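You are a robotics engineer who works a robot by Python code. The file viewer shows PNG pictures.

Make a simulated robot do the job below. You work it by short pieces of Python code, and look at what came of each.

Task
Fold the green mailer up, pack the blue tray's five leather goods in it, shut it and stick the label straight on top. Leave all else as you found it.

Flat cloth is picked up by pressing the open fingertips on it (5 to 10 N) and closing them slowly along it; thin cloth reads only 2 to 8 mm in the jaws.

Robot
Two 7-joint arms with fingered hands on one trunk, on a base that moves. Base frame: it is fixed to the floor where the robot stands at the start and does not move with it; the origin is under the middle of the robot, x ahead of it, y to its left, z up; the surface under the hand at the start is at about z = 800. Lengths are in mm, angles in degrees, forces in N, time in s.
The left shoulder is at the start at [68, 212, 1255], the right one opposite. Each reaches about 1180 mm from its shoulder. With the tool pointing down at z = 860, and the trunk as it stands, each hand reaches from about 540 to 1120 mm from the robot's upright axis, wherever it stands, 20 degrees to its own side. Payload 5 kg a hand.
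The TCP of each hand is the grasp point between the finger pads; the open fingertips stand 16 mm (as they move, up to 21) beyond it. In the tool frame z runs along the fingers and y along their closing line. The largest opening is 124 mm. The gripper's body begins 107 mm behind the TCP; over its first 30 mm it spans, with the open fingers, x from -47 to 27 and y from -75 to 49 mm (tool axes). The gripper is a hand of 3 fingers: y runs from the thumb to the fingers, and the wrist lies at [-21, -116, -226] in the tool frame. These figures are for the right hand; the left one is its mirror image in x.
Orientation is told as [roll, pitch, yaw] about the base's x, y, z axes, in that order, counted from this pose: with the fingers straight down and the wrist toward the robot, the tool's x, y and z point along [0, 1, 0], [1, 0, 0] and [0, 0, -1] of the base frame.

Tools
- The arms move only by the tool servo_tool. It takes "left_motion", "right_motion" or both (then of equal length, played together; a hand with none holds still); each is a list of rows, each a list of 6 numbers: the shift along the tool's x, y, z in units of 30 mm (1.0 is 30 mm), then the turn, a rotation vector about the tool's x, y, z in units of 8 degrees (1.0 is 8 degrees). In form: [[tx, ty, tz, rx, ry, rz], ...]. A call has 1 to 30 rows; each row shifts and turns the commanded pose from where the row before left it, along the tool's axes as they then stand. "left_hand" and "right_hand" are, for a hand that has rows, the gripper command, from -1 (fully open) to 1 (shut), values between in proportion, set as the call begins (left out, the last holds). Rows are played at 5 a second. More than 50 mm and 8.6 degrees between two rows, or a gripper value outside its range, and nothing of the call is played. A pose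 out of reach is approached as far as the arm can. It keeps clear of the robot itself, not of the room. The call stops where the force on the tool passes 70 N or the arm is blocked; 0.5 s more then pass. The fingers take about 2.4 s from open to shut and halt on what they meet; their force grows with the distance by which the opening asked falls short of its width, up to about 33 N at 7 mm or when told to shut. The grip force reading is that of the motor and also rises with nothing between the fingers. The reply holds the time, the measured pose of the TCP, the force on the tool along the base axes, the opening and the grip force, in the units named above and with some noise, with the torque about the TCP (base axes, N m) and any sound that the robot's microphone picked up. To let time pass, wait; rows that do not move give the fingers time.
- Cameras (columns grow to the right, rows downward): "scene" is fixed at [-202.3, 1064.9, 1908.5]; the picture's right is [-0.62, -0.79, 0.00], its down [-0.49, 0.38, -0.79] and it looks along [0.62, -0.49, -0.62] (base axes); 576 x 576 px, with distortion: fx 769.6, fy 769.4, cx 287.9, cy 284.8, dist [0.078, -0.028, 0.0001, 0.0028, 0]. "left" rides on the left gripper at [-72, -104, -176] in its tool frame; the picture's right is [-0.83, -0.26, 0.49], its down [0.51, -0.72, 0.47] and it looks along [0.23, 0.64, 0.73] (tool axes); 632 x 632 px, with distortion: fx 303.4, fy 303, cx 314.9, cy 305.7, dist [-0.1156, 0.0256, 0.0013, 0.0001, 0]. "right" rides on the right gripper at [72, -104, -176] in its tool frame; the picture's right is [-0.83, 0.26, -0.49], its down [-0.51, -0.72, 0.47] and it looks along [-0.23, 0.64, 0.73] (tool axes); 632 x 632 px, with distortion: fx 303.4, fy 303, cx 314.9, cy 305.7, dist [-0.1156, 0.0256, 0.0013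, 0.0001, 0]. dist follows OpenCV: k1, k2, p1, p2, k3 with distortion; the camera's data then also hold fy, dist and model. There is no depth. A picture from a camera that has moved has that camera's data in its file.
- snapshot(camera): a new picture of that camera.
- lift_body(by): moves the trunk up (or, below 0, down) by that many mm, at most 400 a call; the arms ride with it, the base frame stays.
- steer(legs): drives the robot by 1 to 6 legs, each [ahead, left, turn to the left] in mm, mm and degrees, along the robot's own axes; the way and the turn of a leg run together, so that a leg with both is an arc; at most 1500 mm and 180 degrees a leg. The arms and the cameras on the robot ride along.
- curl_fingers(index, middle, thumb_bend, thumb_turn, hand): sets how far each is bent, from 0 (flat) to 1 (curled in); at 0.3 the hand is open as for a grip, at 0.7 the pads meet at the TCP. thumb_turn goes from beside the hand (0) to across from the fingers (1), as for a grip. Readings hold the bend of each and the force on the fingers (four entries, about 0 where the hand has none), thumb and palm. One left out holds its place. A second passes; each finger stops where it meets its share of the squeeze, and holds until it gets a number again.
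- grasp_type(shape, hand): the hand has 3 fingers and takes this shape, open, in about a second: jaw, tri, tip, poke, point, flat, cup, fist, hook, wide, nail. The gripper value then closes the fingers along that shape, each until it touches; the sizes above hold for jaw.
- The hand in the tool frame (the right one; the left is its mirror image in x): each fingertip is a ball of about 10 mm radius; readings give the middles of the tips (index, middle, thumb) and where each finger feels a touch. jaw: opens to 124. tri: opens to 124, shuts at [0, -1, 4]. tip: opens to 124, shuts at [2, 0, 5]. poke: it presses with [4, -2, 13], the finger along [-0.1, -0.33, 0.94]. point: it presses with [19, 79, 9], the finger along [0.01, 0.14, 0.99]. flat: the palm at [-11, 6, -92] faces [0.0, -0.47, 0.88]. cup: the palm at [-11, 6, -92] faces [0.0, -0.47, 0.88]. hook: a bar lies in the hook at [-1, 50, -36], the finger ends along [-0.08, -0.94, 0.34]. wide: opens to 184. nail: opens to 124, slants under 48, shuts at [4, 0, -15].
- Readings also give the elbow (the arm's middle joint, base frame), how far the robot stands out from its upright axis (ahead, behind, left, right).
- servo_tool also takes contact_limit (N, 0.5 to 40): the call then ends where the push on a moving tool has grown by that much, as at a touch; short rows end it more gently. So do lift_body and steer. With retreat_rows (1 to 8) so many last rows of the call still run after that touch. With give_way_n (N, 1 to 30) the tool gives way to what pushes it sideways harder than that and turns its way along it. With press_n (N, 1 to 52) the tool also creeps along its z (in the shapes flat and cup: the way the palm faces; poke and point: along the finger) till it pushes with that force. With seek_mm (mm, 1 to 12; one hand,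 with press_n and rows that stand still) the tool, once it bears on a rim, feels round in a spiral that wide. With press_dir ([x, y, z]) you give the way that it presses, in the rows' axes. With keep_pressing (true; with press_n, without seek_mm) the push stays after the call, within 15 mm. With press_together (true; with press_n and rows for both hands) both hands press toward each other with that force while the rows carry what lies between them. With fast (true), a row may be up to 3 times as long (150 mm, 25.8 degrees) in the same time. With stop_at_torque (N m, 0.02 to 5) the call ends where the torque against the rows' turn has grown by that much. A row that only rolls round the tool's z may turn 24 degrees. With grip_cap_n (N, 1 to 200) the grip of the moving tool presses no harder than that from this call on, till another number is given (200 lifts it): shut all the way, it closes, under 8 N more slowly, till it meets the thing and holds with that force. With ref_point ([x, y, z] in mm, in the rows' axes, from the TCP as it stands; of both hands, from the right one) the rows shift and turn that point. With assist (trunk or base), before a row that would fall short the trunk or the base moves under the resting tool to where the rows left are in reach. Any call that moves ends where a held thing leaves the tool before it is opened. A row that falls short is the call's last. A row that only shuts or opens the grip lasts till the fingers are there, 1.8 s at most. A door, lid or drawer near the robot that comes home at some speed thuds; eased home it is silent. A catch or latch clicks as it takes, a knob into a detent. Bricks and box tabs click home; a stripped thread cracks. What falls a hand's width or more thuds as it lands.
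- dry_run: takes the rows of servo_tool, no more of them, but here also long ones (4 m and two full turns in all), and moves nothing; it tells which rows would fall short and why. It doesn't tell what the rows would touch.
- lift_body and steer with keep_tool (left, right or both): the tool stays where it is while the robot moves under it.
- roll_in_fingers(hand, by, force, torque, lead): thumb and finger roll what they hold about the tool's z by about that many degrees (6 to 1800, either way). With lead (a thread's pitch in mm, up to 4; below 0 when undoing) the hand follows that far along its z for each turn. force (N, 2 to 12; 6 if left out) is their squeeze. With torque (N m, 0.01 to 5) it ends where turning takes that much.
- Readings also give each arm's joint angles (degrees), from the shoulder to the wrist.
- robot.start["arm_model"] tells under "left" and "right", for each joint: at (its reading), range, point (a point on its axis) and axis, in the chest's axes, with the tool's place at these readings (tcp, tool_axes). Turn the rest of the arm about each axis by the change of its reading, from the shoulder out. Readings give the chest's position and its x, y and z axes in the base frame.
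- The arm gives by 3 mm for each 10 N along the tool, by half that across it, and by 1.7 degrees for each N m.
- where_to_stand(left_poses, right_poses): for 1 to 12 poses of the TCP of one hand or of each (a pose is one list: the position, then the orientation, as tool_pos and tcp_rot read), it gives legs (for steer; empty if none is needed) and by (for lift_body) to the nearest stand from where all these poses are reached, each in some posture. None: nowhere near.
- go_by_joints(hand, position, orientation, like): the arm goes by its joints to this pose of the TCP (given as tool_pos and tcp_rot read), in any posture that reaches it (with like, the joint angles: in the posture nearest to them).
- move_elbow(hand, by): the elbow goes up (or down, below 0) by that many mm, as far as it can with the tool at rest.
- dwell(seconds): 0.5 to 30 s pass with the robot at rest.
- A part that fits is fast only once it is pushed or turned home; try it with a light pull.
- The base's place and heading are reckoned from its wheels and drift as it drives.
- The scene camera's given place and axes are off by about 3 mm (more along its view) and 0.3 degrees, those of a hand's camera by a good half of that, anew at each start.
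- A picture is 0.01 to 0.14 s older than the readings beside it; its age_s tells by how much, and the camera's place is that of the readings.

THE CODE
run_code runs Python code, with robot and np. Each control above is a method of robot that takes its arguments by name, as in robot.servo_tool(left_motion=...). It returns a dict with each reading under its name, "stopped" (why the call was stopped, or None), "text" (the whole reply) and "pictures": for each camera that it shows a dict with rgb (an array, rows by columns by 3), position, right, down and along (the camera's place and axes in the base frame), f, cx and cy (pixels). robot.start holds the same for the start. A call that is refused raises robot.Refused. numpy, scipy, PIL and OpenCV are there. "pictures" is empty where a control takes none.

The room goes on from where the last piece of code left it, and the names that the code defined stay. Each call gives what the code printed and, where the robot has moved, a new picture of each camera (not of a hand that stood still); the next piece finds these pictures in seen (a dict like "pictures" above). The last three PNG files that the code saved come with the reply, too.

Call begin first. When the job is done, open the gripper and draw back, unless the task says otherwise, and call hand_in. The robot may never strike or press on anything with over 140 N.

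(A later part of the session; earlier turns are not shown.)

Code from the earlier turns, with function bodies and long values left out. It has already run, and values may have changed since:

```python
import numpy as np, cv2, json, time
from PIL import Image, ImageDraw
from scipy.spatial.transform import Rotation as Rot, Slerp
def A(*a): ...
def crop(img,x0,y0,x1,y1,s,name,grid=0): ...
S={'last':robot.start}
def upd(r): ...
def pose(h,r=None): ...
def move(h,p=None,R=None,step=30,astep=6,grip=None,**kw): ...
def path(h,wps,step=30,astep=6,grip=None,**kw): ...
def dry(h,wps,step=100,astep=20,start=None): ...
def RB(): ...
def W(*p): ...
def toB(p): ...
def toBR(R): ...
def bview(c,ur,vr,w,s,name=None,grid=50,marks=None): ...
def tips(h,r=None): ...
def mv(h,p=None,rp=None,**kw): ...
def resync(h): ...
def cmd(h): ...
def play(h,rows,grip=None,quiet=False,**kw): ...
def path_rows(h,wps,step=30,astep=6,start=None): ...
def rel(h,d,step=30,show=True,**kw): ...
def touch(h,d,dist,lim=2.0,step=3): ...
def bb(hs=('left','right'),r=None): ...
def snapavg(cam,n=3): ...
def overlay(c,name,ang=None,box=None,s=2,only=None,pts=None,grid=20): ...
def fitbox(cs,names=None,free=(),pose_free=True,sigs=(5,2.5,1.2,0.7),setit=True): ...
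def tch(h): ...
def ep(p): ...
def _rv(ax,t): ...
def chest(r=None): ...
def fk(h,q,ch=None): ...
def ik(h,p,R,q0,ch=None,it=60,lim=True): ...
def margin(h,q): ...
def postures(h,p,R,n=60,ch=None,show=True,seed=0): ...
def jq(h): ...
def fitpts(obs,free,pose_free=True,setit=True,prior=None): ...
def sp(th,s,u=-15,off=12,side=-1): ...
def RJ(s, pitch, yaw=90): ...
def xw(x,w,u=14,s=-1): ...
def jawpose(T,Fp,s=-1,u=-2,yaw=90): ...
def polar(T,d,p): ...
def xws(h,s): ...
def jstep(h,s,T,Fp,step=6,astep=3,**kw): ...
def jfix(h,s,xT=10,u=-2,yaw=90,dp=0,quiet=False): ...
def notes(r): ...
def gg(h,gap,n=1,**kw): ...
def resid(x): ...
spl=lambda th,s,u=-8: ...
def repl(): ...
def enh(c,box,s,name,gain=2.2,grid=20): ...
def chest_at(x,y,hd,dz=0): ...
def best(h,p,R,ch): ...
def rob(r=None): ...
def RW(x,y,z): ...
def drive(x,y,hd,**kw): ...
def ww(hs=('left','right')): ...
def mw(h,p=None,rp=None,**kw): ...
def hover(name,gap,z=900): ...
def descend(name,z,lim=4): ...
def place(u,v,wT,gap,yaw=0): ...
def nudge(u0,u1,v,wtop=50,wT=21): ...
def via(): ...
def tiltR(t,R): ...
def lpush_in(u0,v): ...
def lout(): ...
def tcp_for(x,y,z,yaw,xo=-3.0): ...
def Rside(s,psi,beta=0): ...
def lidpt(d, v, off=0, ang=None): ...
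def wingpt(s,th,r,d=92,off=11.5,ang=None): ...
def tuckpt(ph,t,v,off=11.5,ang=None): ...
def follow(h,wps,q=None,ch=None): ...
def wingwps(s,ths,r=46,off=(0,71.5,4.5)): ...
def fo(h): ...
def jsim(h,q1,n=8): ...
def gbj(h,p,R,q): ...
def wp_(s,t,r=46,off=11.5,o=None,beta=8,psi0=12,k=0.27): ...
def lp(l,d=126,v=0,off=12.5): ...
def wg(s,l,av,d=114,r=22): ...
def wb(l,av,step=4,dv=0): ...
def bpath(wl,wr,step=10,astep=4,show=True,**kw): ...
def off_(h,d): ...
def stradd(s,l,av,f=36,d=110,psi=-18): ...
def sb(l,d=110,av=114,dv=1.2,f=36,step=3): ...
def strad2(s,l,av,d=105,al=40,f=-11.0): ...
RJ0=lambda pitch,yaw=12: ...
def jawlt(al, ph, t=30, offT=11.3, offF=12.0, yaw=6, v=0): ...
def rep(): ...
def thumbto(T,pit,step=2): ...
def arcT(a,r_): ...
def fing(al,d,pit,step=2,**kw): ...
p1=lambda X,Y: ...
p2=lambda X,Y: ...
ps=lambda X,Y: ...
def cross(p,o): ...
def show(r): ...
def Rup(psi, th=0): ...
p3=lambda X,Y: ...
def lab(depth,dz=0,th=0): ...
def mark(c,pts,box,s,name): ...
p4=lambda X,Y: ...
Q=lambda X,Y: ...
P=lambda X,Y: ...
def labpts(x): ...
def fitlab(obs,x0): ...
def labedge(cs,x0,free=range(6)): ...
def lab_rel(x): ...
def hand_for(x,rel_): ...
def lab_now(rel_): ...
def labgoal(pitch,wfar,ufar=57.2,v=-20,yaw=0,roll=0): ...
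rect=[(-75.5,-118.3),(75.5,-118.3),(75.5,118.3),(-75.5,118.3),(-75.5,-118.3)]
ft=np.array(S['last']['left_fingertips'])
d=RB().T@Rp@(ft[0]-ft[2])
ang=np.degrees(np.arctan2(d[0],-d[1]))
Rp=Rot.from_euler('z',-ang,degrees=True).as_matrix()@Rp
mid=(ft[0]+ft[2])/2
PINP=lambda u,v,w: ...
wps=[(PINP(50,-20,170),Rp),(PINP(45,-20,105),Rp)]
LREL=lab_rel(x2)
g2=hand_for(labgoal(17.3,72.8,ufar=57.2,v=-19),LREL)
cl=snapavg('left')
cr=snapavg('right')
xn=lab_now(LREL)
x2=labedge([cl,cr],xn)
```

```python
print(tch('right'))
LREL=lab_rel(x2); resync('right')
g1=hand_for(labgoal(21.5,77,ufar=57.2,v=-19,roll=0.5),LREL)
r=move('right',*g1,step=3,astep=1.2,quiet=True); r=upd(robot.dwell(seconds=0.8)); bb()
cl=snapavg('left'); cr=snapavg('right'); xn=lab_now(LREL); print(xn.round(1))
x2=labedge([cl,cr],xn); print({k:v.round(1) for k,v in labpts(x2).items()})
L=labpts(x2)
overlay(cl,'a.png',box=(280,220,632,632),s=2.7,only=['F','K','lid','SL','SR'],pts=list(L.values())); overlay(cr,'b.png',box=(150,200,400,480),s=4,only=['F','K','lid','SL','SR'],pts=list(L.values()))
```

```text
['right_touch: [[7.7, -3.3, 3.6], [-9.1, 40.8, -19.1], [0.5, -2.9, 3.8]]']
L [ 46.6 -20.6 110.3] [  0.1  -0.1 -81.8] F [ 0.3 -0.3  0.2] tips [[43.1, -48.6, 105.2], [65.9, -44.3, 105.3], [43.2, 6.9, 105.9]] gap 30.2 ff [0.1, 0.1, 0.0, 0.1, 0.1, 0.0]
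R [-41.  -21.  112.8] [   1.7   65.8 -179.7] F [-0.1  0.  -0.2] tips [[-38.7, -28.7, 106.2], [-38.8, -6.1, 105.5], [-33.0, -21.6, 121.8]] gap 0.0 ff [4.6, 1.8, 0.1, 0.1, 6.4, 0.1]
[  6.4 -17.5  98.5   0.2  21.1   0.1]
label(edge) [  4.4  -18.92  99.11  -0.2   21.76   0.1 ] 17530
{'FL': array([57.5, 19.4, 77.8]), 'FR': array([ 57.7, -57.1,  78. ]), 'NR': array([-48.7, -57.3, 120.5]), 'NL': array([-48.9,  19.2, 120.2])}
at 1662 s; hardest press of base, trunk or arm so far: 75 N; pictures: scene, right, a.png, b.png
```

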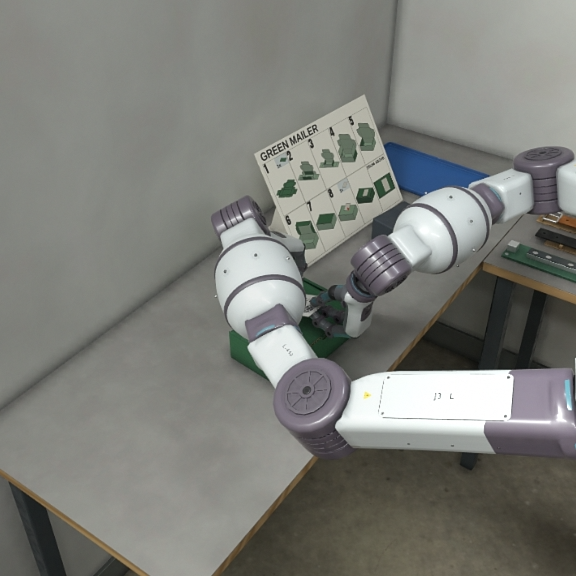

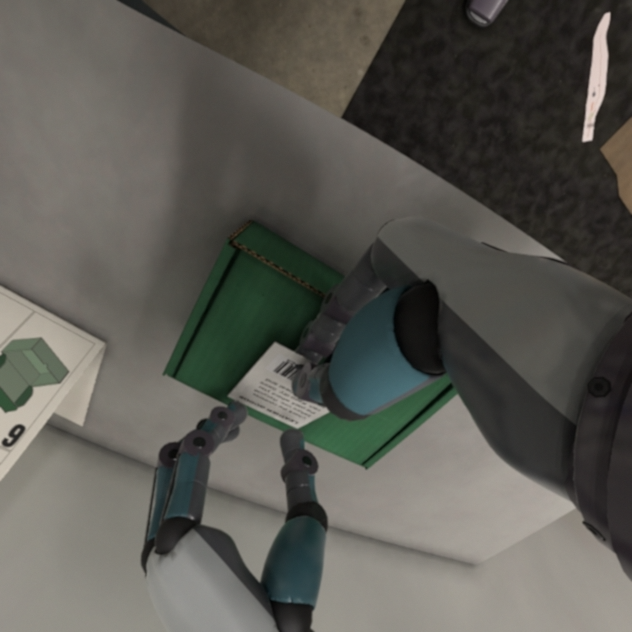

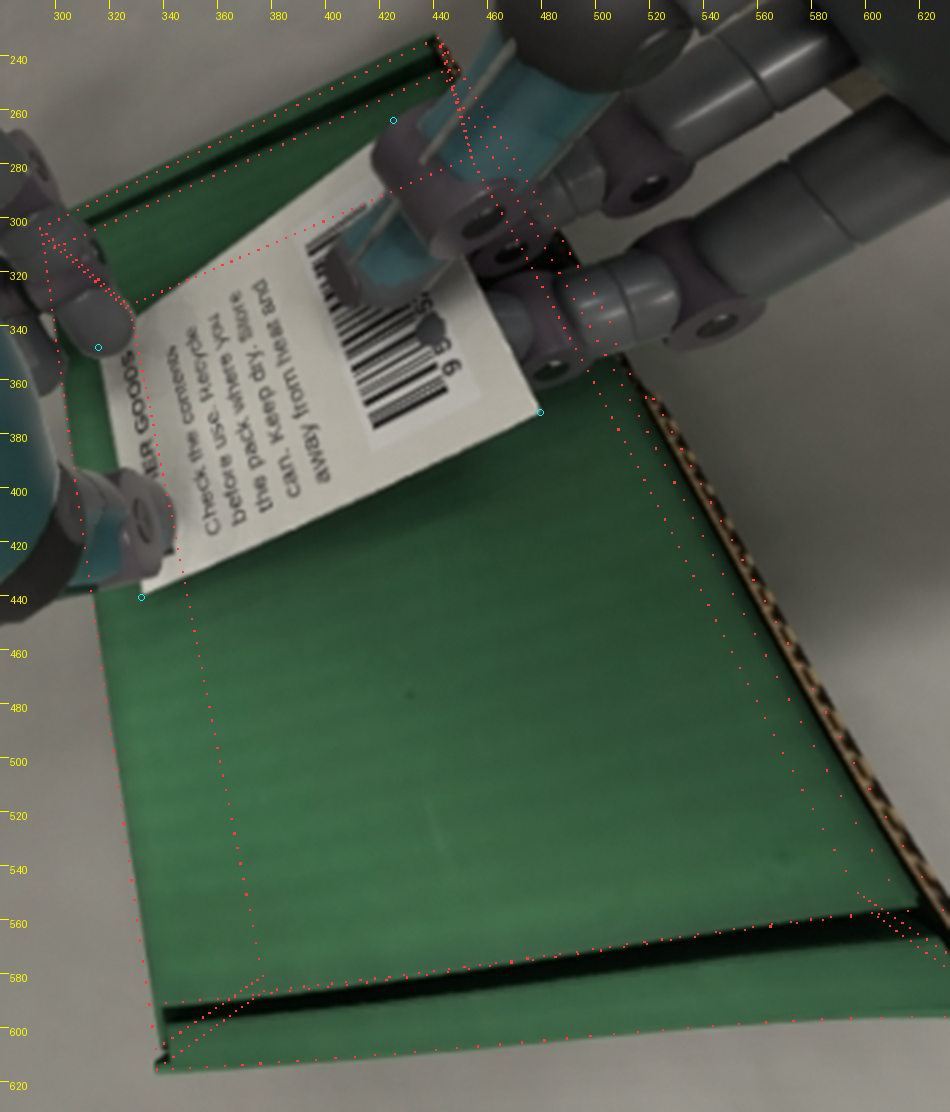

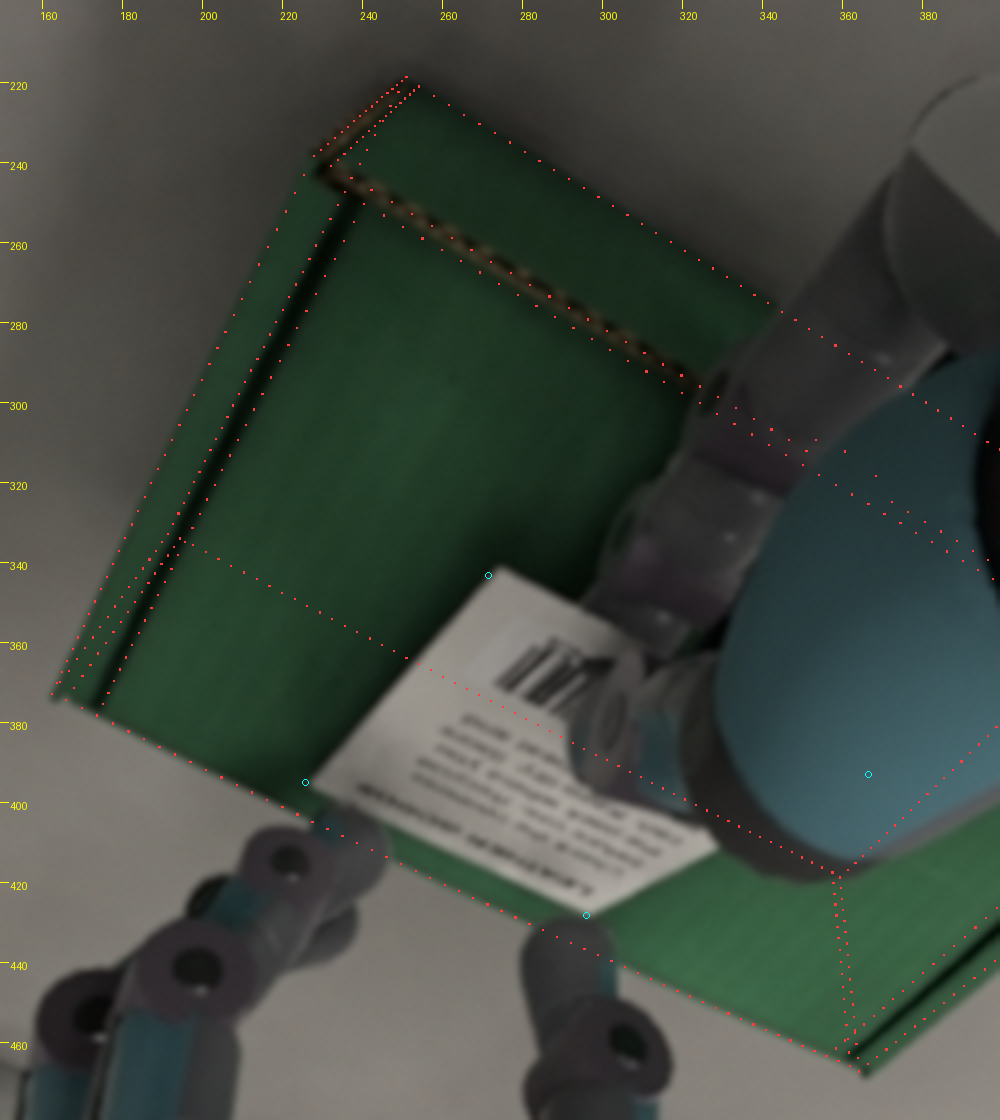

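```python
resync('right'); r=touch('right',(0,0,-1),5,lim=2,step=1.5)
r=upd(robot.dwell(seconds=0.6)); bb('right'); print(tch('right'))
cl=snapavg('left'); cr=snapavg('right'); xn=x2-A(0,0,5,0,0,0)
x2=labedge([cl,cr],xn); print({k:v.round(1) for k,v in labpts(x2).items()})
resync('left'); mv('left',toB(PINP(46,-19,96)),step=4)
print([l for l in S['last']['text'].split('\n') if 'bend' in l or 'curl' in l])
```

```text
R [-39.1 -23.  108.1] [   1.6   66.  -179.6] F [ 0.  -0.5 -0.1] tips [[-36.7, -30.7, 101.5], [-36.8, -8.1, 100.8], [-31.1, -23.6, 117.1]] gap 0.0 ff [4.7, 1.7, 0.0, 0.1, 6.4, 0.0]
R [-39.1 -22.9 108.1] [   1.6   66.  -179.6] F [-0.9  0.3  0.2] tips [[-36.7, -30.6, 101.5], [-36.8, -8.0, 100.8], [-31.1, -23.5, 117.1]] gap 0.0 ff [4.8, 1.8, 0.0, 0.0, 6.5, 0.1]
['right_touch: [[8.0, -3.1, 4.2], [-14.6, -1.7, 4.1], [1.0, -2.7, 4.5]]']
label(edge) [  5.29 -19.5   94.91  -0.03  21.2   -0.16] 18517
{'FL': array([58.8, 18.6, 74.2]), 'FR': array([ 58.6, -57.9,  74.2]), 'NR': array([-48.2, -57.6, 115.6]), 'NL': array([-48. ,  18.9, 115.6])}
L [ 50.2 -18.   99.6] [  0.1  -0.1 -81.8] F [ 0.2  0.2 -0.6] tips [[46.6, -46.0, 94.5], [69.5, -41.7, 94.6], [46.7, 9.5, 95.2]] gap 30.2 ff [0.0, 0.0, 0.0, 0.0, 0.0, 0.0]
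['left_bend: [0.59, 0.59, 0.61, 1.0]', 'right_bend: [0.71, 0.71, 0.7, 1.0]']
at 1665 s; hardest press of base, trunk or arm so far: 75 N; pictures: scene, right, left
```

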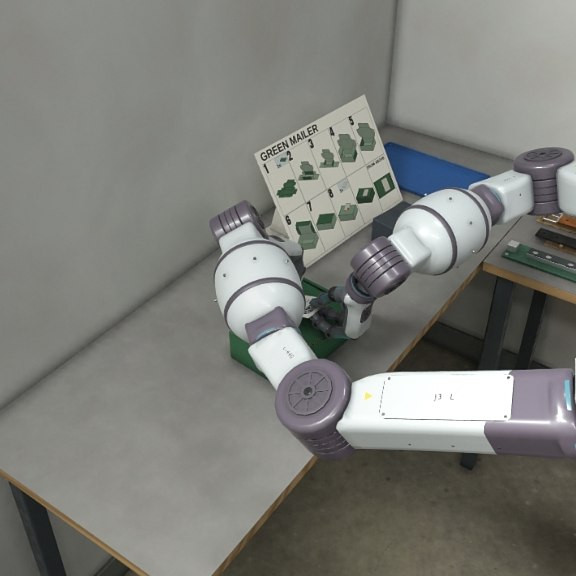

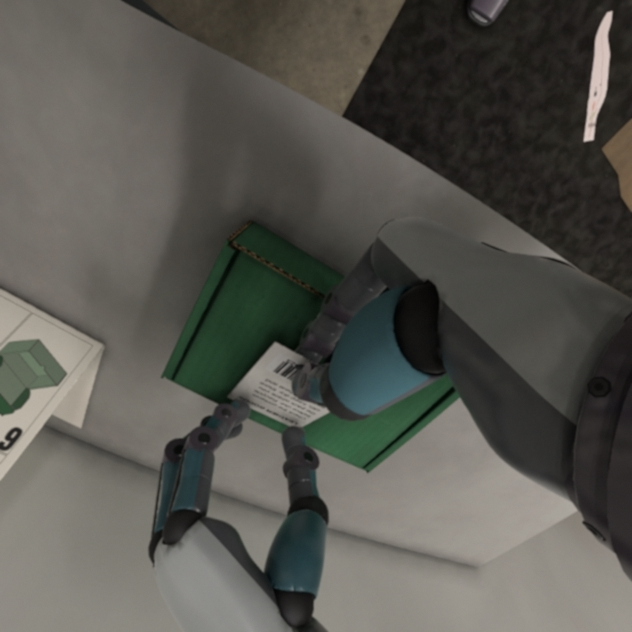

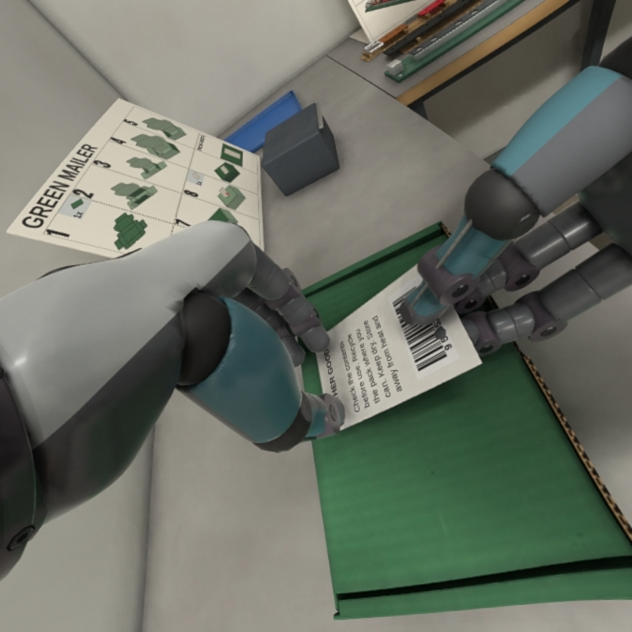

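```python
resync('right'); rel('right',(-1.2,0.3,-1.2),step=2)
resync('left'); r=touch('left',(0,0,-1),12,lim=1.5,step=1.5); print(tch('left'))
r=upd(robot.dwell(seconds=0.5)); bb(); print(tch('left'),tch('right'))
cl=snapavg('left'); cr=snapavg('right')
x2=labedge([cl,cr],x2-A(1,0,1,0,0,0)); print({k:v.round(1) for k,v in labpts(x2).items()})
crop(cl,280,220,560,500,4,'a.png'); crop(cr,150,200,400,480,4,'b.png')
```

```text
R [-43.2 -22.7 106.7] [   1.7   65.9 -179.8] F [ 0.8  1.  -0.3] tips [[-40.9, -30.4, 100.1], [-40.9, -7.8, 99.4], [-35.2, -23.3, 115.7]] gap 0.0 ff [4.7, 1.7, 0.1, 0.1, 6.4, 0.0]
L [ 50.3 -18.1  96.5] [  0.1  -0.1 -81.8] F [-0.1  0.1 -0.2] tips [[46.7, -46.1, 91.4], [69.5, -41.8, 91.5], [46.5, 9.9, 94.1]] gap 34.9 ff [0.3, 0.0, 0.0, 0.0, 0.1, 0.0]
  STOPPED: stopped in row 5 (left hand): the force on the tool changed by as much as was asked; the commanded pose now lies on the row's line, as far along as th
[]
L [ 50.3 -18.1  96.5] [  0.1  -0.1 -81.8] F [ 0.2 -0.  -0.4] tips [[46.7, -46.1, 91.4], [69.5, -41.8, 91.5], [46.5, 9.9, 94.1]] gap 34.7 ff [0.2, 0.0, 0.1, 0.0, 0.1, 0.0]
R [-43.4 -22.5 106.5] [   1.6   65.9 -179.8] F [0.4 0.2 0.4] tips [[-41.1, -30.3, 99.9], [-41.1, -7.7, 99.2], [-35.5, -24.0, 115.0]] gap 0.0 ff [5.4, 1.7, 0.0, 0.1, 7.1, 0.0]
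[] ['right_touch: [[8.2, -2.3, 3.7], [-15.0, -2.3, 4.4], [1.1, -3.3, 3.7]]']
label(edge) [  2.07 -19.17  93.82   0.44  20.15  -0.17] 16590
{'FL': array([56. , 18.9, 74.4]), 'FR': array([ 55.6, -57.6,  73.8]), 'NR': array([-51.9, -57.3, 113.3]), 'NL': array([-51.5,  19.2, 113.8])}
at 1668 s; hardest press of base, trunk or arm so far: 75 N; pictures: scene, left, a.png, b.png
```

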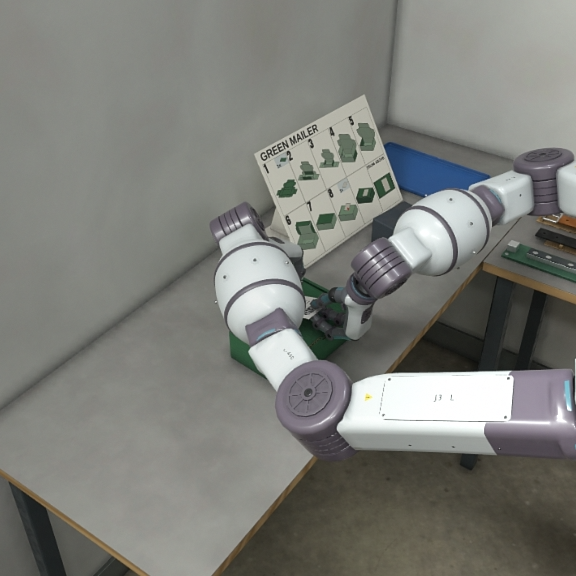

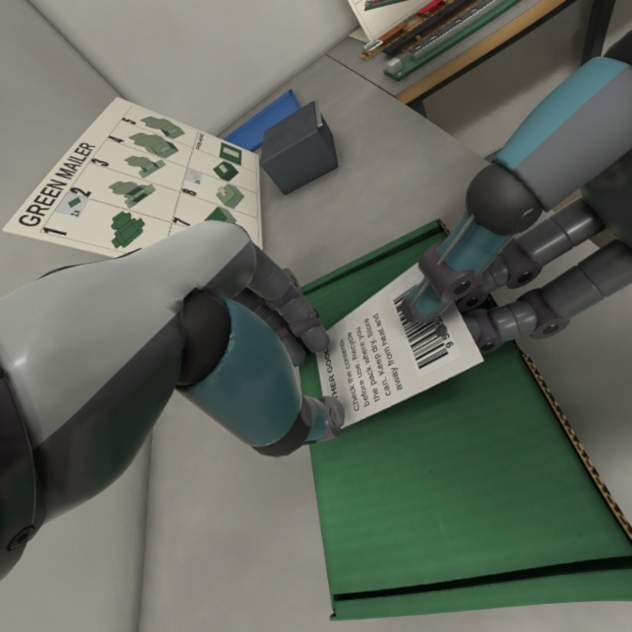

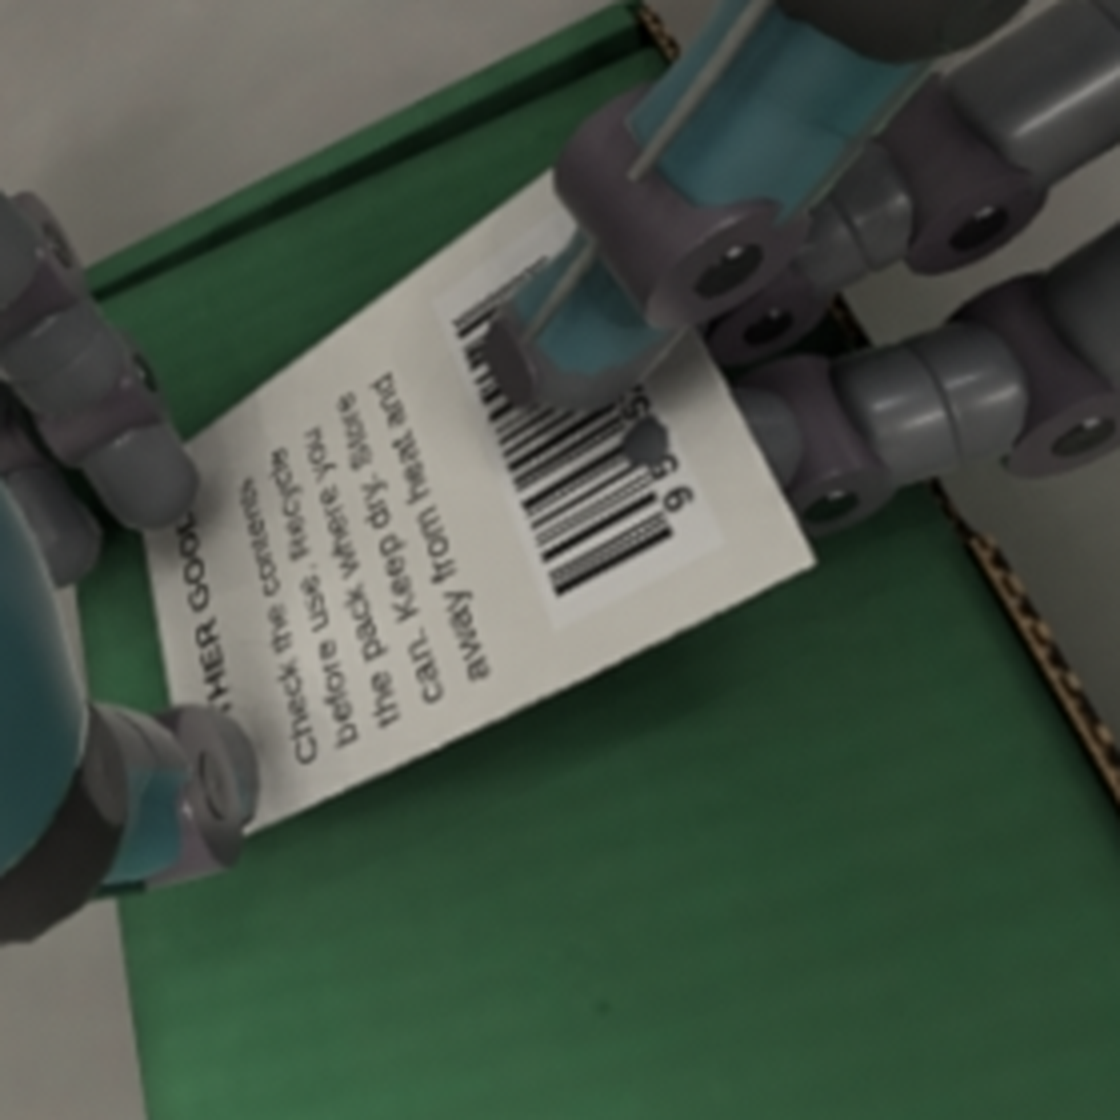

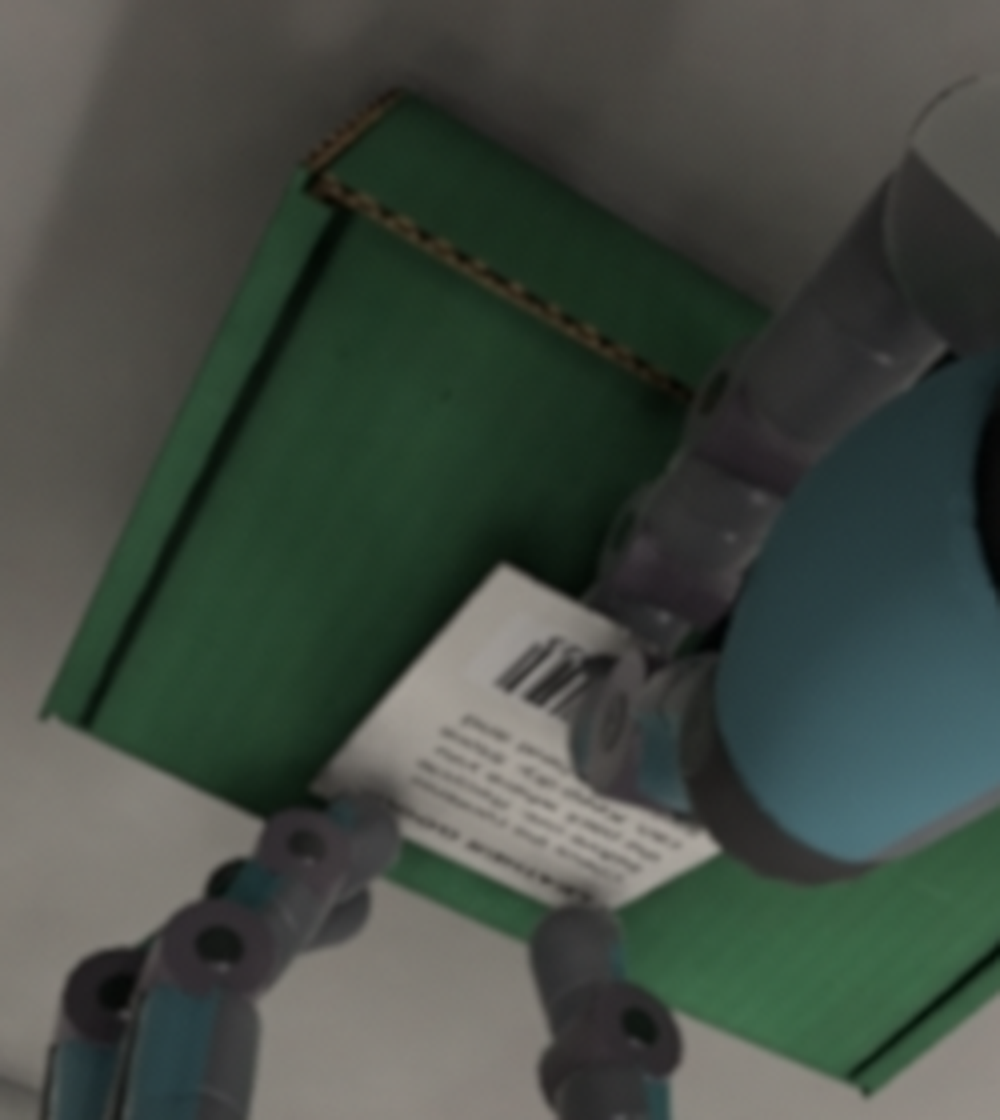

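```python
resync('left'); r=play('left',[[0]*6]*8,quiet=True,press_n=3.5,keep_pressing=True); bb(); print(tch('left'),tch('right'))
cl=snapavg('left'); cr=snapavg('right')
x2=labedge([cl,cr],x2); print({k:v.round(1) for k,v in labpts(x2).items()})
crop(cl,280,220,560,500,4,'a.png')
```

```text
L [ 50.6 -17.9  95.2] [  0.1  -0.3 -81.8] F [0.2 0.6 2.3] tips [[45.8, -44.4, 90.1], [69.9, -41.6, 90.3], [46.9, 10.1, 92.7]] gap 35.0 ff [3.0, 0.0, 0.0, 0.1, 0.2, 0.1]
R [-43.5 -22.5 106.5] [   1.6   65.9 -179.8] F [-0.8 -0.1 -0.7] tips [[-41.2, -30.2, 99.9], [-41.2, -7.6, 99.2], [-35.6, -24.0, 115.0]] gap 0.0 ff [5.6, 1.9, 0.0, 0.1, 6.8, 0.0]
['left_touch: [[-13.3, 28.3, 15.6], -, -]'] ['right_touch: [[7.7, -1.9, 4.1], [-14.9, -2.1, 3.6], [1.4, -2.6, 4.3]]']
label(edge) [  2.55 -18.46  92.37   0.39  19.8    0.29] 17251
{'FL': array([56.3, 20.1, 73.2]), 'FR': array([ 56.5, -56.4,  72.7]), 'NR': array([-51.2, -57. , 111.5]), 'NL': array([-51.4,  19.5, 112. ])}
at 1670 s; hardest press of base, trunk or arm so far: 75 N; pictures: scene, a.png
```

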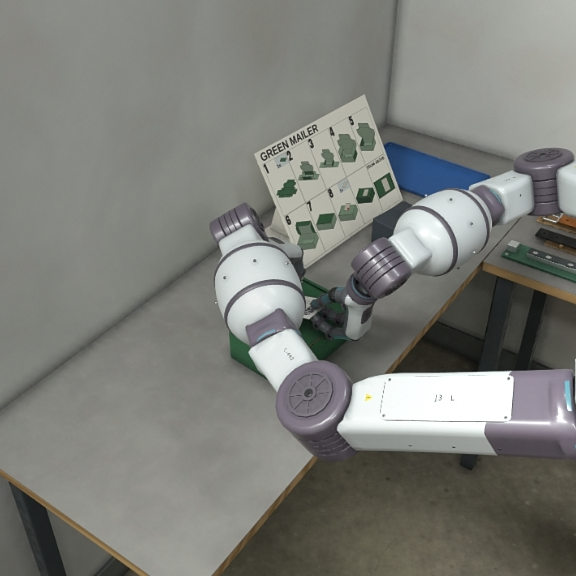

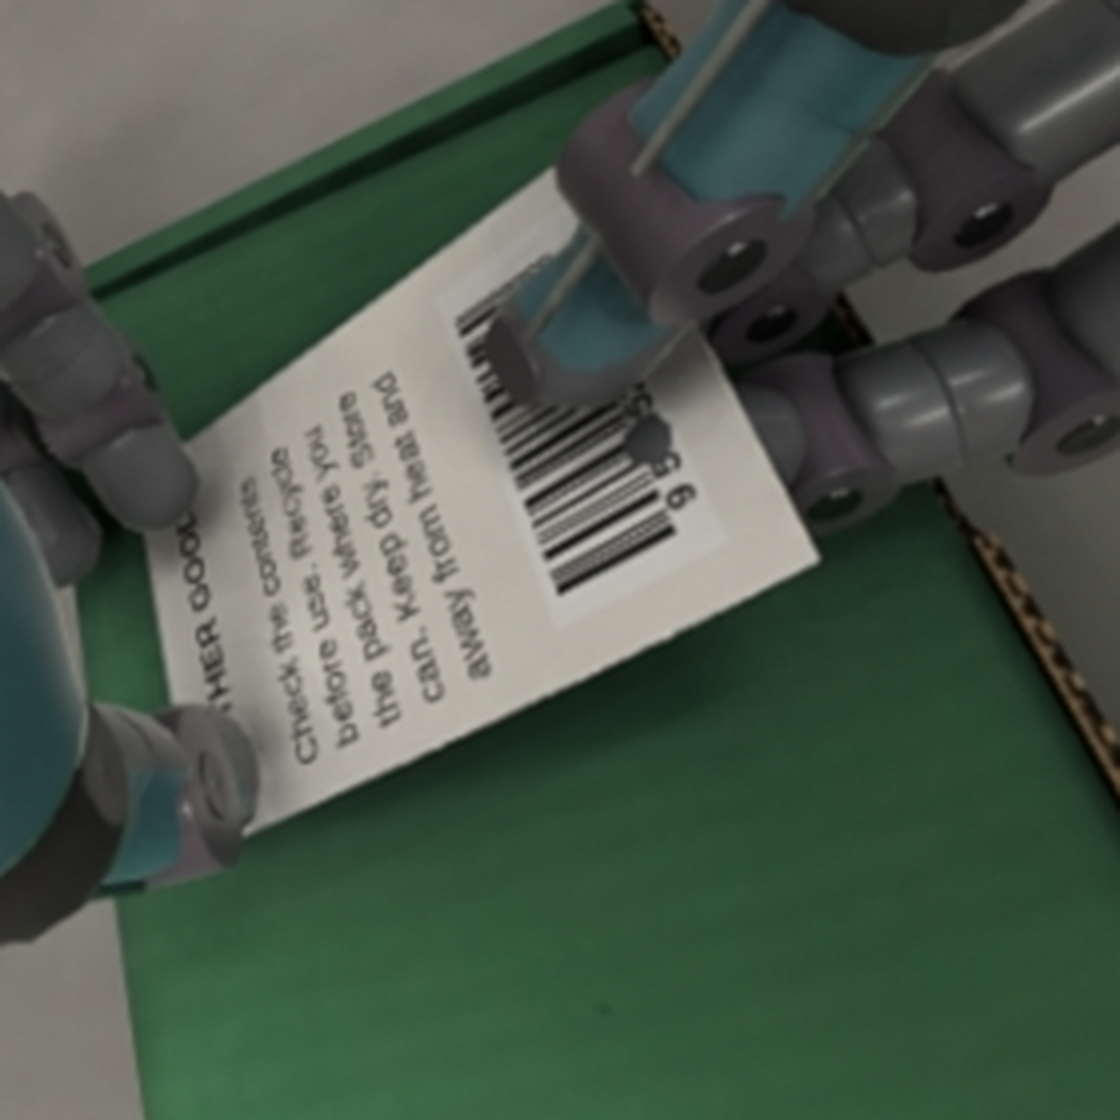

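```python
resync('left'); p,Rl_=cmd('left'); ti=tips('left')[0]-A(0,0,10)
dR=Rot.from_rotvec(RB()@A(-np.radians(3),0,0)).as_matrix()
rows=path_rows('left',[(ti+dR@(p-ti),dR@Rl_)],5,0.6,None)
r=play('left',list(rows)+[[0]*6]*6,quiet=True,press_n=5,keep_pressing=True); bb(); print(tch('left'),tch('right'))
cl=snapavg('left'); cr=snapavg('right')
x2=labedge([cl,cr],x2); print({k:v.round(1) for k,v in labpts(x2).items()})
crop(cl,280,220,560,500,4,'a.png')
```

```text
L [ 52.1 -15.9  96.8] [ -0.2  -2.8 -81.8] F [1.5 0.7 5.4] tips [[48.4, -44.5, 92.6], [71.4, -39.8, 92.9], [48.4, 12.0, 93.0]] gap 34.0 ff [0.1, 0.0, 0.0, 0.0, 4.7, 0.0]
R [-43.7 -22.6 106.7] [   1.7   65.9 -179.8] F [ 0.1 -0.6 -0.8] tips [[-41.4, -30.3, 100.1], [-41.4, -7.7, 99.4], [-35.9, -24.1, 115.2]] gap 0.0 ff [5.1, 2.5, 0.0, 0.0, 6.7, 0.0]
['left_touch: [-, -, [-5.4, -32.2, 16.5]]'] ['right_touch: [[8.5, -2.9, 3.7], [-14.8, -1.8, 3.6], [1.0, -2.7, 4.6]]']
label(edge) [  2.97 -19.02  93.3   -1.86  19.07   0.09] 17446
{'FL': array([56.6, 19.3, 73.4]), 'FR': array([ 57.5, -57.2,  75.8]), 'NR': array([-50.7, -57.3, 113.2]), 'NL': array([-51.6,  19.1, 110.8])}
at 1672 s; hardest press of base, trunk or arm so far: 75 N; pictures: scene, a.png
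```

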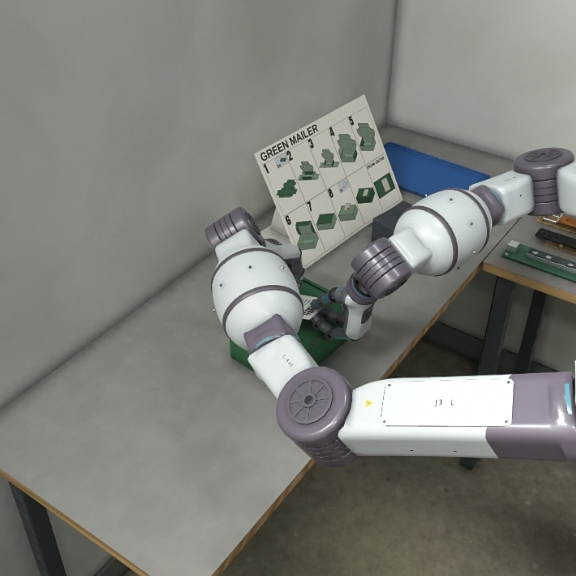

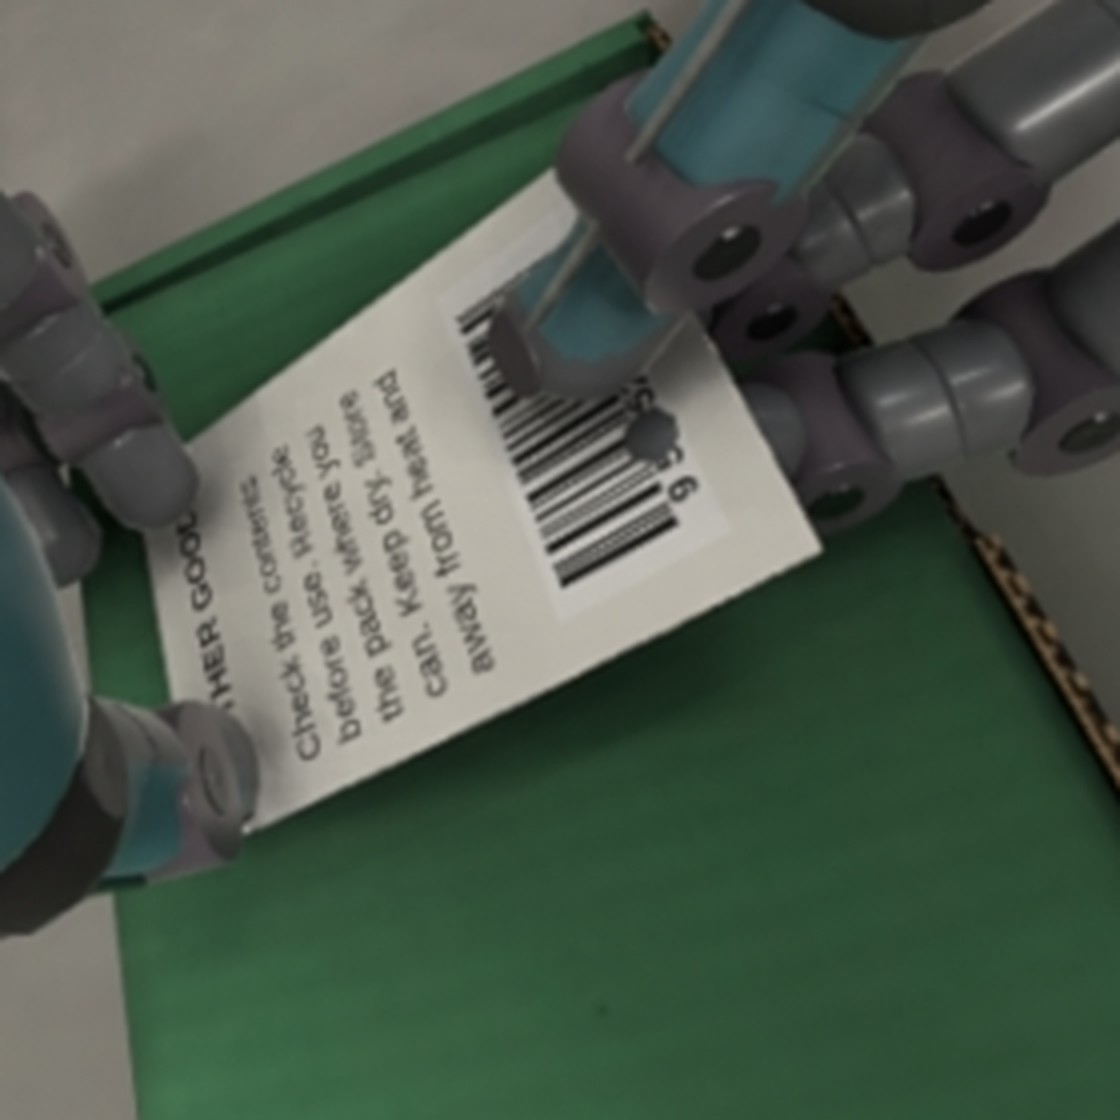

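```python
resync('left'); p,Rl_=cmd('left'); ti=tips('left')[2]-A(0,0,13)
dR=Rot.from_rotvec(RB()@A(np.radians(1.8),0,0)).as_matrix()
rows=path_rows('left',[(ti+dR@(p-ti),dR@Rl_)],5,0.5,None)
r=play('left',list(rows)+[[0]*6]*6,quiet=True,press_n=5,keep_pressing=True); bb(); print(tch('left'),tch('right'))
cl=snapavg('left'); cr=snapavg('right')
x2=labedge([cl,cr],x2); print({k:v.round(1) for k,v in labpts(x2).items()})
fitbox([cl],names=['F','K','lid','SL','SR'],sigs=(1.2,0.7),setit=False); fitbox([cr],names=['F','K','lid','SL','SR'],sigs=(1.2,0.7),setit=False)
bview(cl,(-100,100),(-140,140),73,4,'a.png',marks=[rect])
```

```text
L [ 51.1 -16.8  95.2] [  0.   -1.1 -81.7] F [ 0.1 -0.6  3.3] tips [[46.5, -44.3, 90.3], [70.5, -40.5, 90.6], [46.8, 11.2, 90.6]] gap 33.2 ff [0.3, 0.0, 0.0, 0.1, 3.4, 0.1]
R [-43.7 -22.7 106.7] [   1.6   65.9 -179.9] F [-0.5  0.2  0. ] tips [[-41.4, -30.4, 100.1], [-41.4, -7.8, 99.4], [-35.9, -24.2, 115.2]] gap 0.0 ff [5.6, 1.8, 0.0, 0.0, 6.9, 0.1]
['left_touch: [[-13.0, 26.9, 17.4], -, [-4.5, -32.5, 15.2]]'] ['right_touch: [[7.7, -1.9, 4.4], [-14.8, -1.6, 3.7], [0.8, -3.2, 4.1]]']
label(edge) [  2.59 -19.67  94.08   0.05  20.16  -0.18] 16319
{'FL': array([56.5, 18.4, 74.4]), 'FR': array([ 56.2, -58.1,  74.3]), 'NR': array([-51.3, -57.7, 113.8]), 'NL': array([-51. ,  18.8, 113.9])}
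fit (array([0.7, 0.2]), np.float64(-0.71)) {} score 38.2
fit (array([ 1. , -1.6]), np.float64(0.76)) {} score 60.9
at 1674 s; hardest press of base, trunk or arm so far: 75 N; pictures: scene, a.png
```

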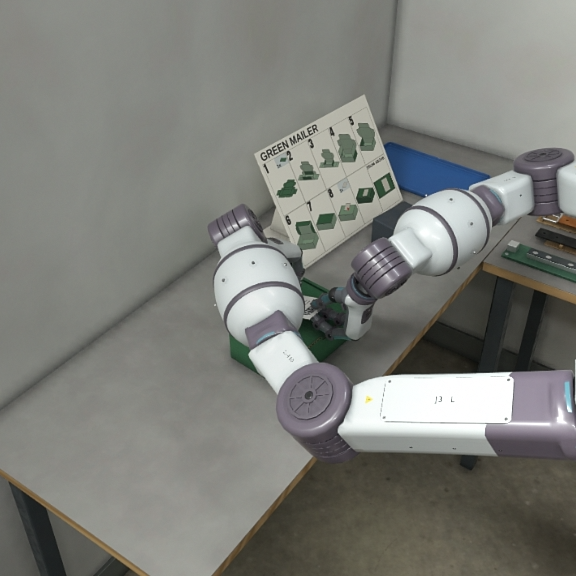

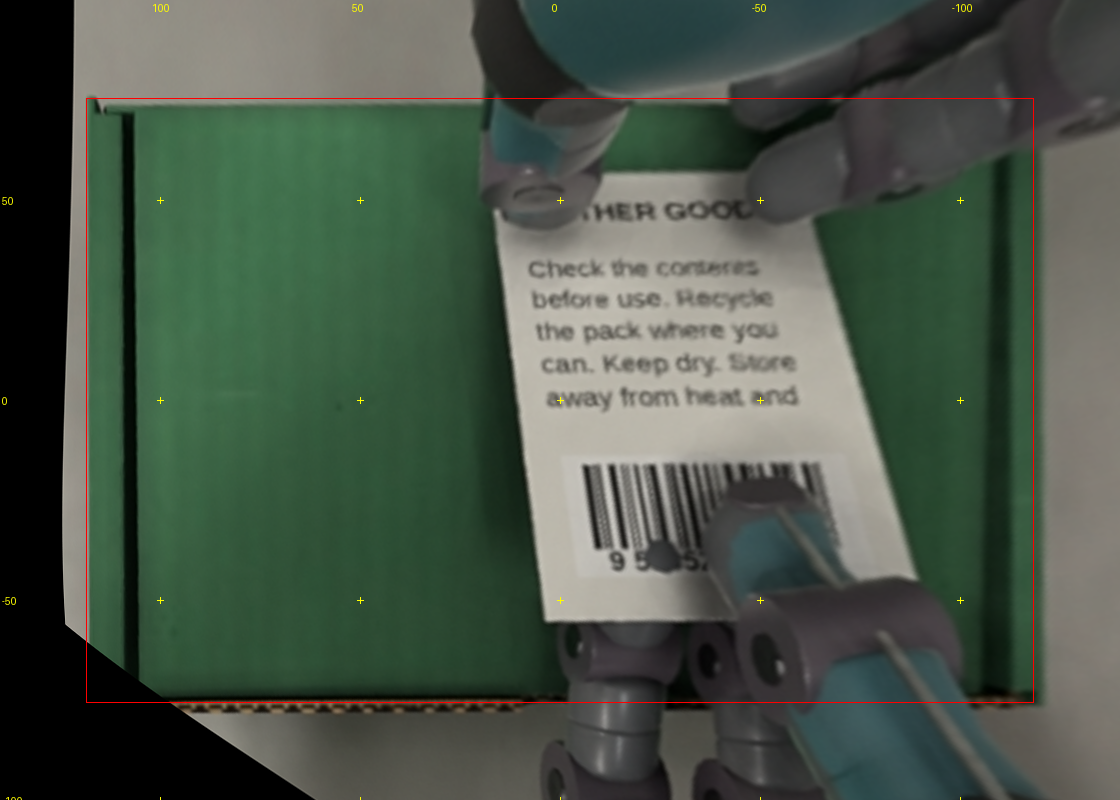

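```python
r=upd(robot.curl_fingers(thumb_bend=0.58,hand='right')); bb(); print(tch('left'),tch('right')); print(r['text'][:400])
cl=snapavg('left'); cr=snapavg('right')
x2=labedge([cl,cr],x2); print({k:v.round(1) for k,v in labpts(x2).items()})
bview(cl,(-100,100),(-140,140),73,4,'a.png',marks=[rect])
```

```text
L [ 50.9 -16.3  95. ] [  0.   -1.1 -81.7] F [-0.3 -0.4  3.8] tips [[46.5, -44.4, 90.7], [70.3, -40.1, 90.4], [47.2, 11.3, 91.7]] gap 34.6 ff [0.1, 0.0, 0.0, 0.0, 3.8, 0.0]
R [-43.6 -22.6 106.6] [   1.7   65.9 -179.8] F [-0.6 -0.1 -0.3] tips [[-40.8, -30.7, 98.6], [-41.3, -7.7, 99.3], [-29.0, -22.1, 129.7]] gap 19.7 ff [0.3, 0.3, 0.1, 0.0, 0.0, 0.0]
['left_touch: [-, -, [-4.9, -31.3, 16.1]]'] ['right_touch: [[7.5, -2.8, 5.7], -, -]']
time_s: 1675.5
left_tool_pos: [802.0, 302.4, 895.0]
left_tcp_rot: [0.0, -1.1, -70.5]
left_ft_force: [-0.2, -0.4, 3.8]
left_mean force: [0.89, -0.1, 4.01]
left_still pressing with: 5
left_moment: [0.09, 0.03, -0.02]
left_finger_gap: 34.6
left_finger_force: 0.2
left_shape: jaw
left_bend: [0.59, 0.59, 0.58, 1.0]
left_finger forces: [0.1, 0.0, 0.0, 0.0, 3.8, 0.0]
left_fingertips: [[-8.4, 27.1, 4.8], [
label(edge) [  2.5  -19.55  94.5    0.53  20.68  -0.23] 14072
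{'FL': array([56.3, 18.5, 74.6]), 'FR': array([ 55.8, -58. ,  74. ]), 'NR': array([-51.3, -57.6, 114.4]), 'NL': array([-50.8,  18.9, 115.1])}
at 1675 s; hardest press of base, trunk or arm so far: 75 N; pictures: scene, right, a.png
```

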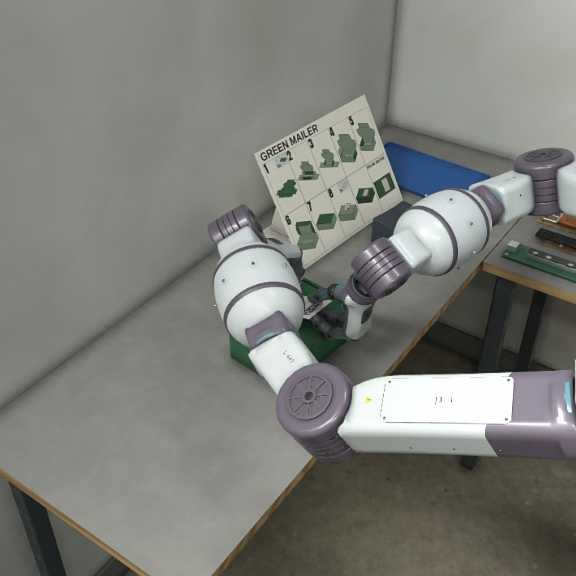

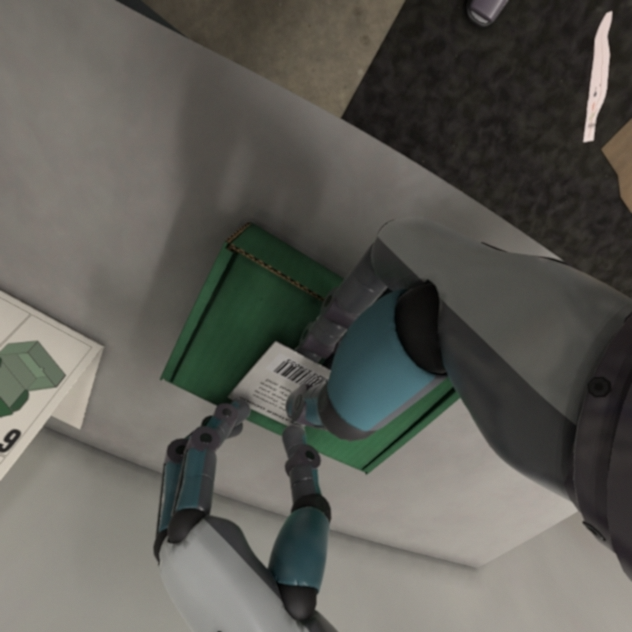

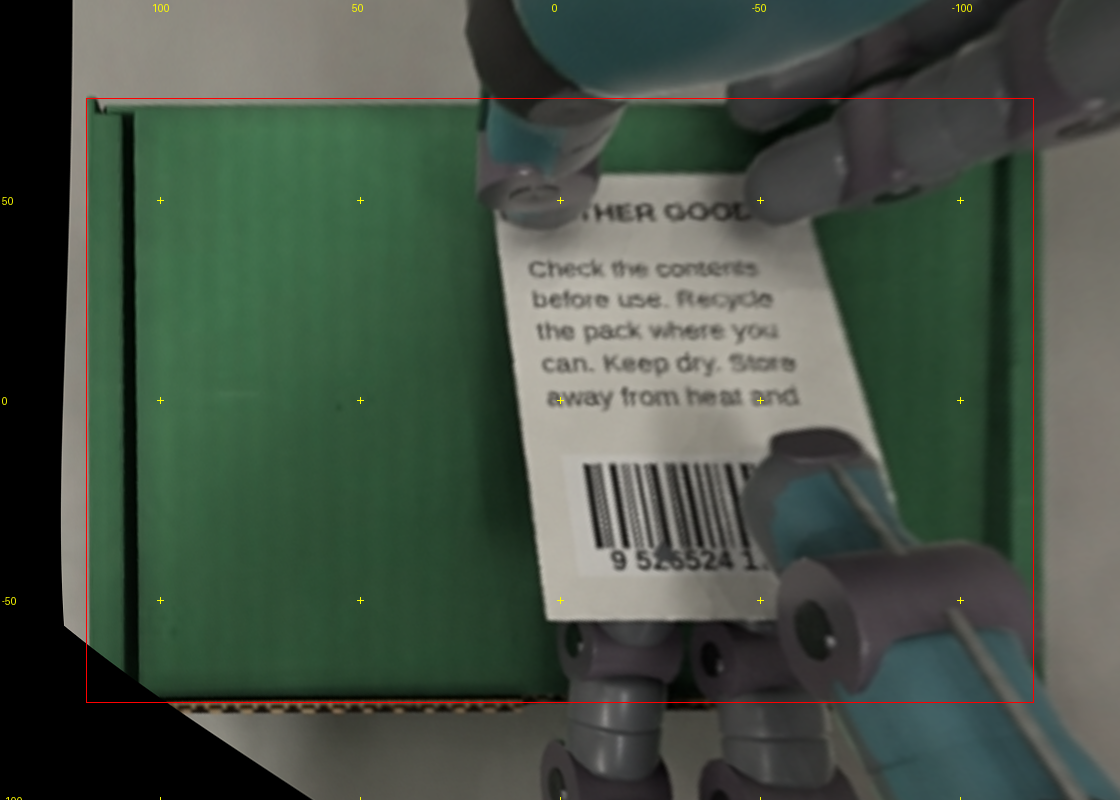

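```python
def rollpin(a,pn=5):
    resync('left'); p,Rl_=cmd('left'); T_=tips('left'); ti=(T_[2]+T_[0])/2-A(0,0,12)
    dR=Rot.from_rotvec(RB()@A(np.radians(a),0,0)).as_matrix()
    rows=path_rows('left',[(ti+dR@(p-ti),dR@Rl_)],5,0.5,None)
    r=play('left',list(rows)+[[0]*6]*5,quiet=True,press_n=pn,keep_pressing=True); bb('left'); print(tch('left')); return r
r=rollpin(0.9)
```

```text
L [ 51.1 -17.2  96. ] [  0.2  -0.3 -81.7] F [ 1.1 -0.7  4.6] tips [[46.7, -45.2, 91.3], [70.4, -40.9, 91.1], [46.5, 10.5, 92.5]] gap 33.7 ff [1.7, 0.1, 0.1, 0.0, 2.5, 0.1]
['left_touch: [[-12.7, 28.4, 16.9], -, [-3.6, -33.6, 15.6]]']
at 1677 s; hardest press of base, trunk or arm so far: 75 N; pictures: scene, right
```

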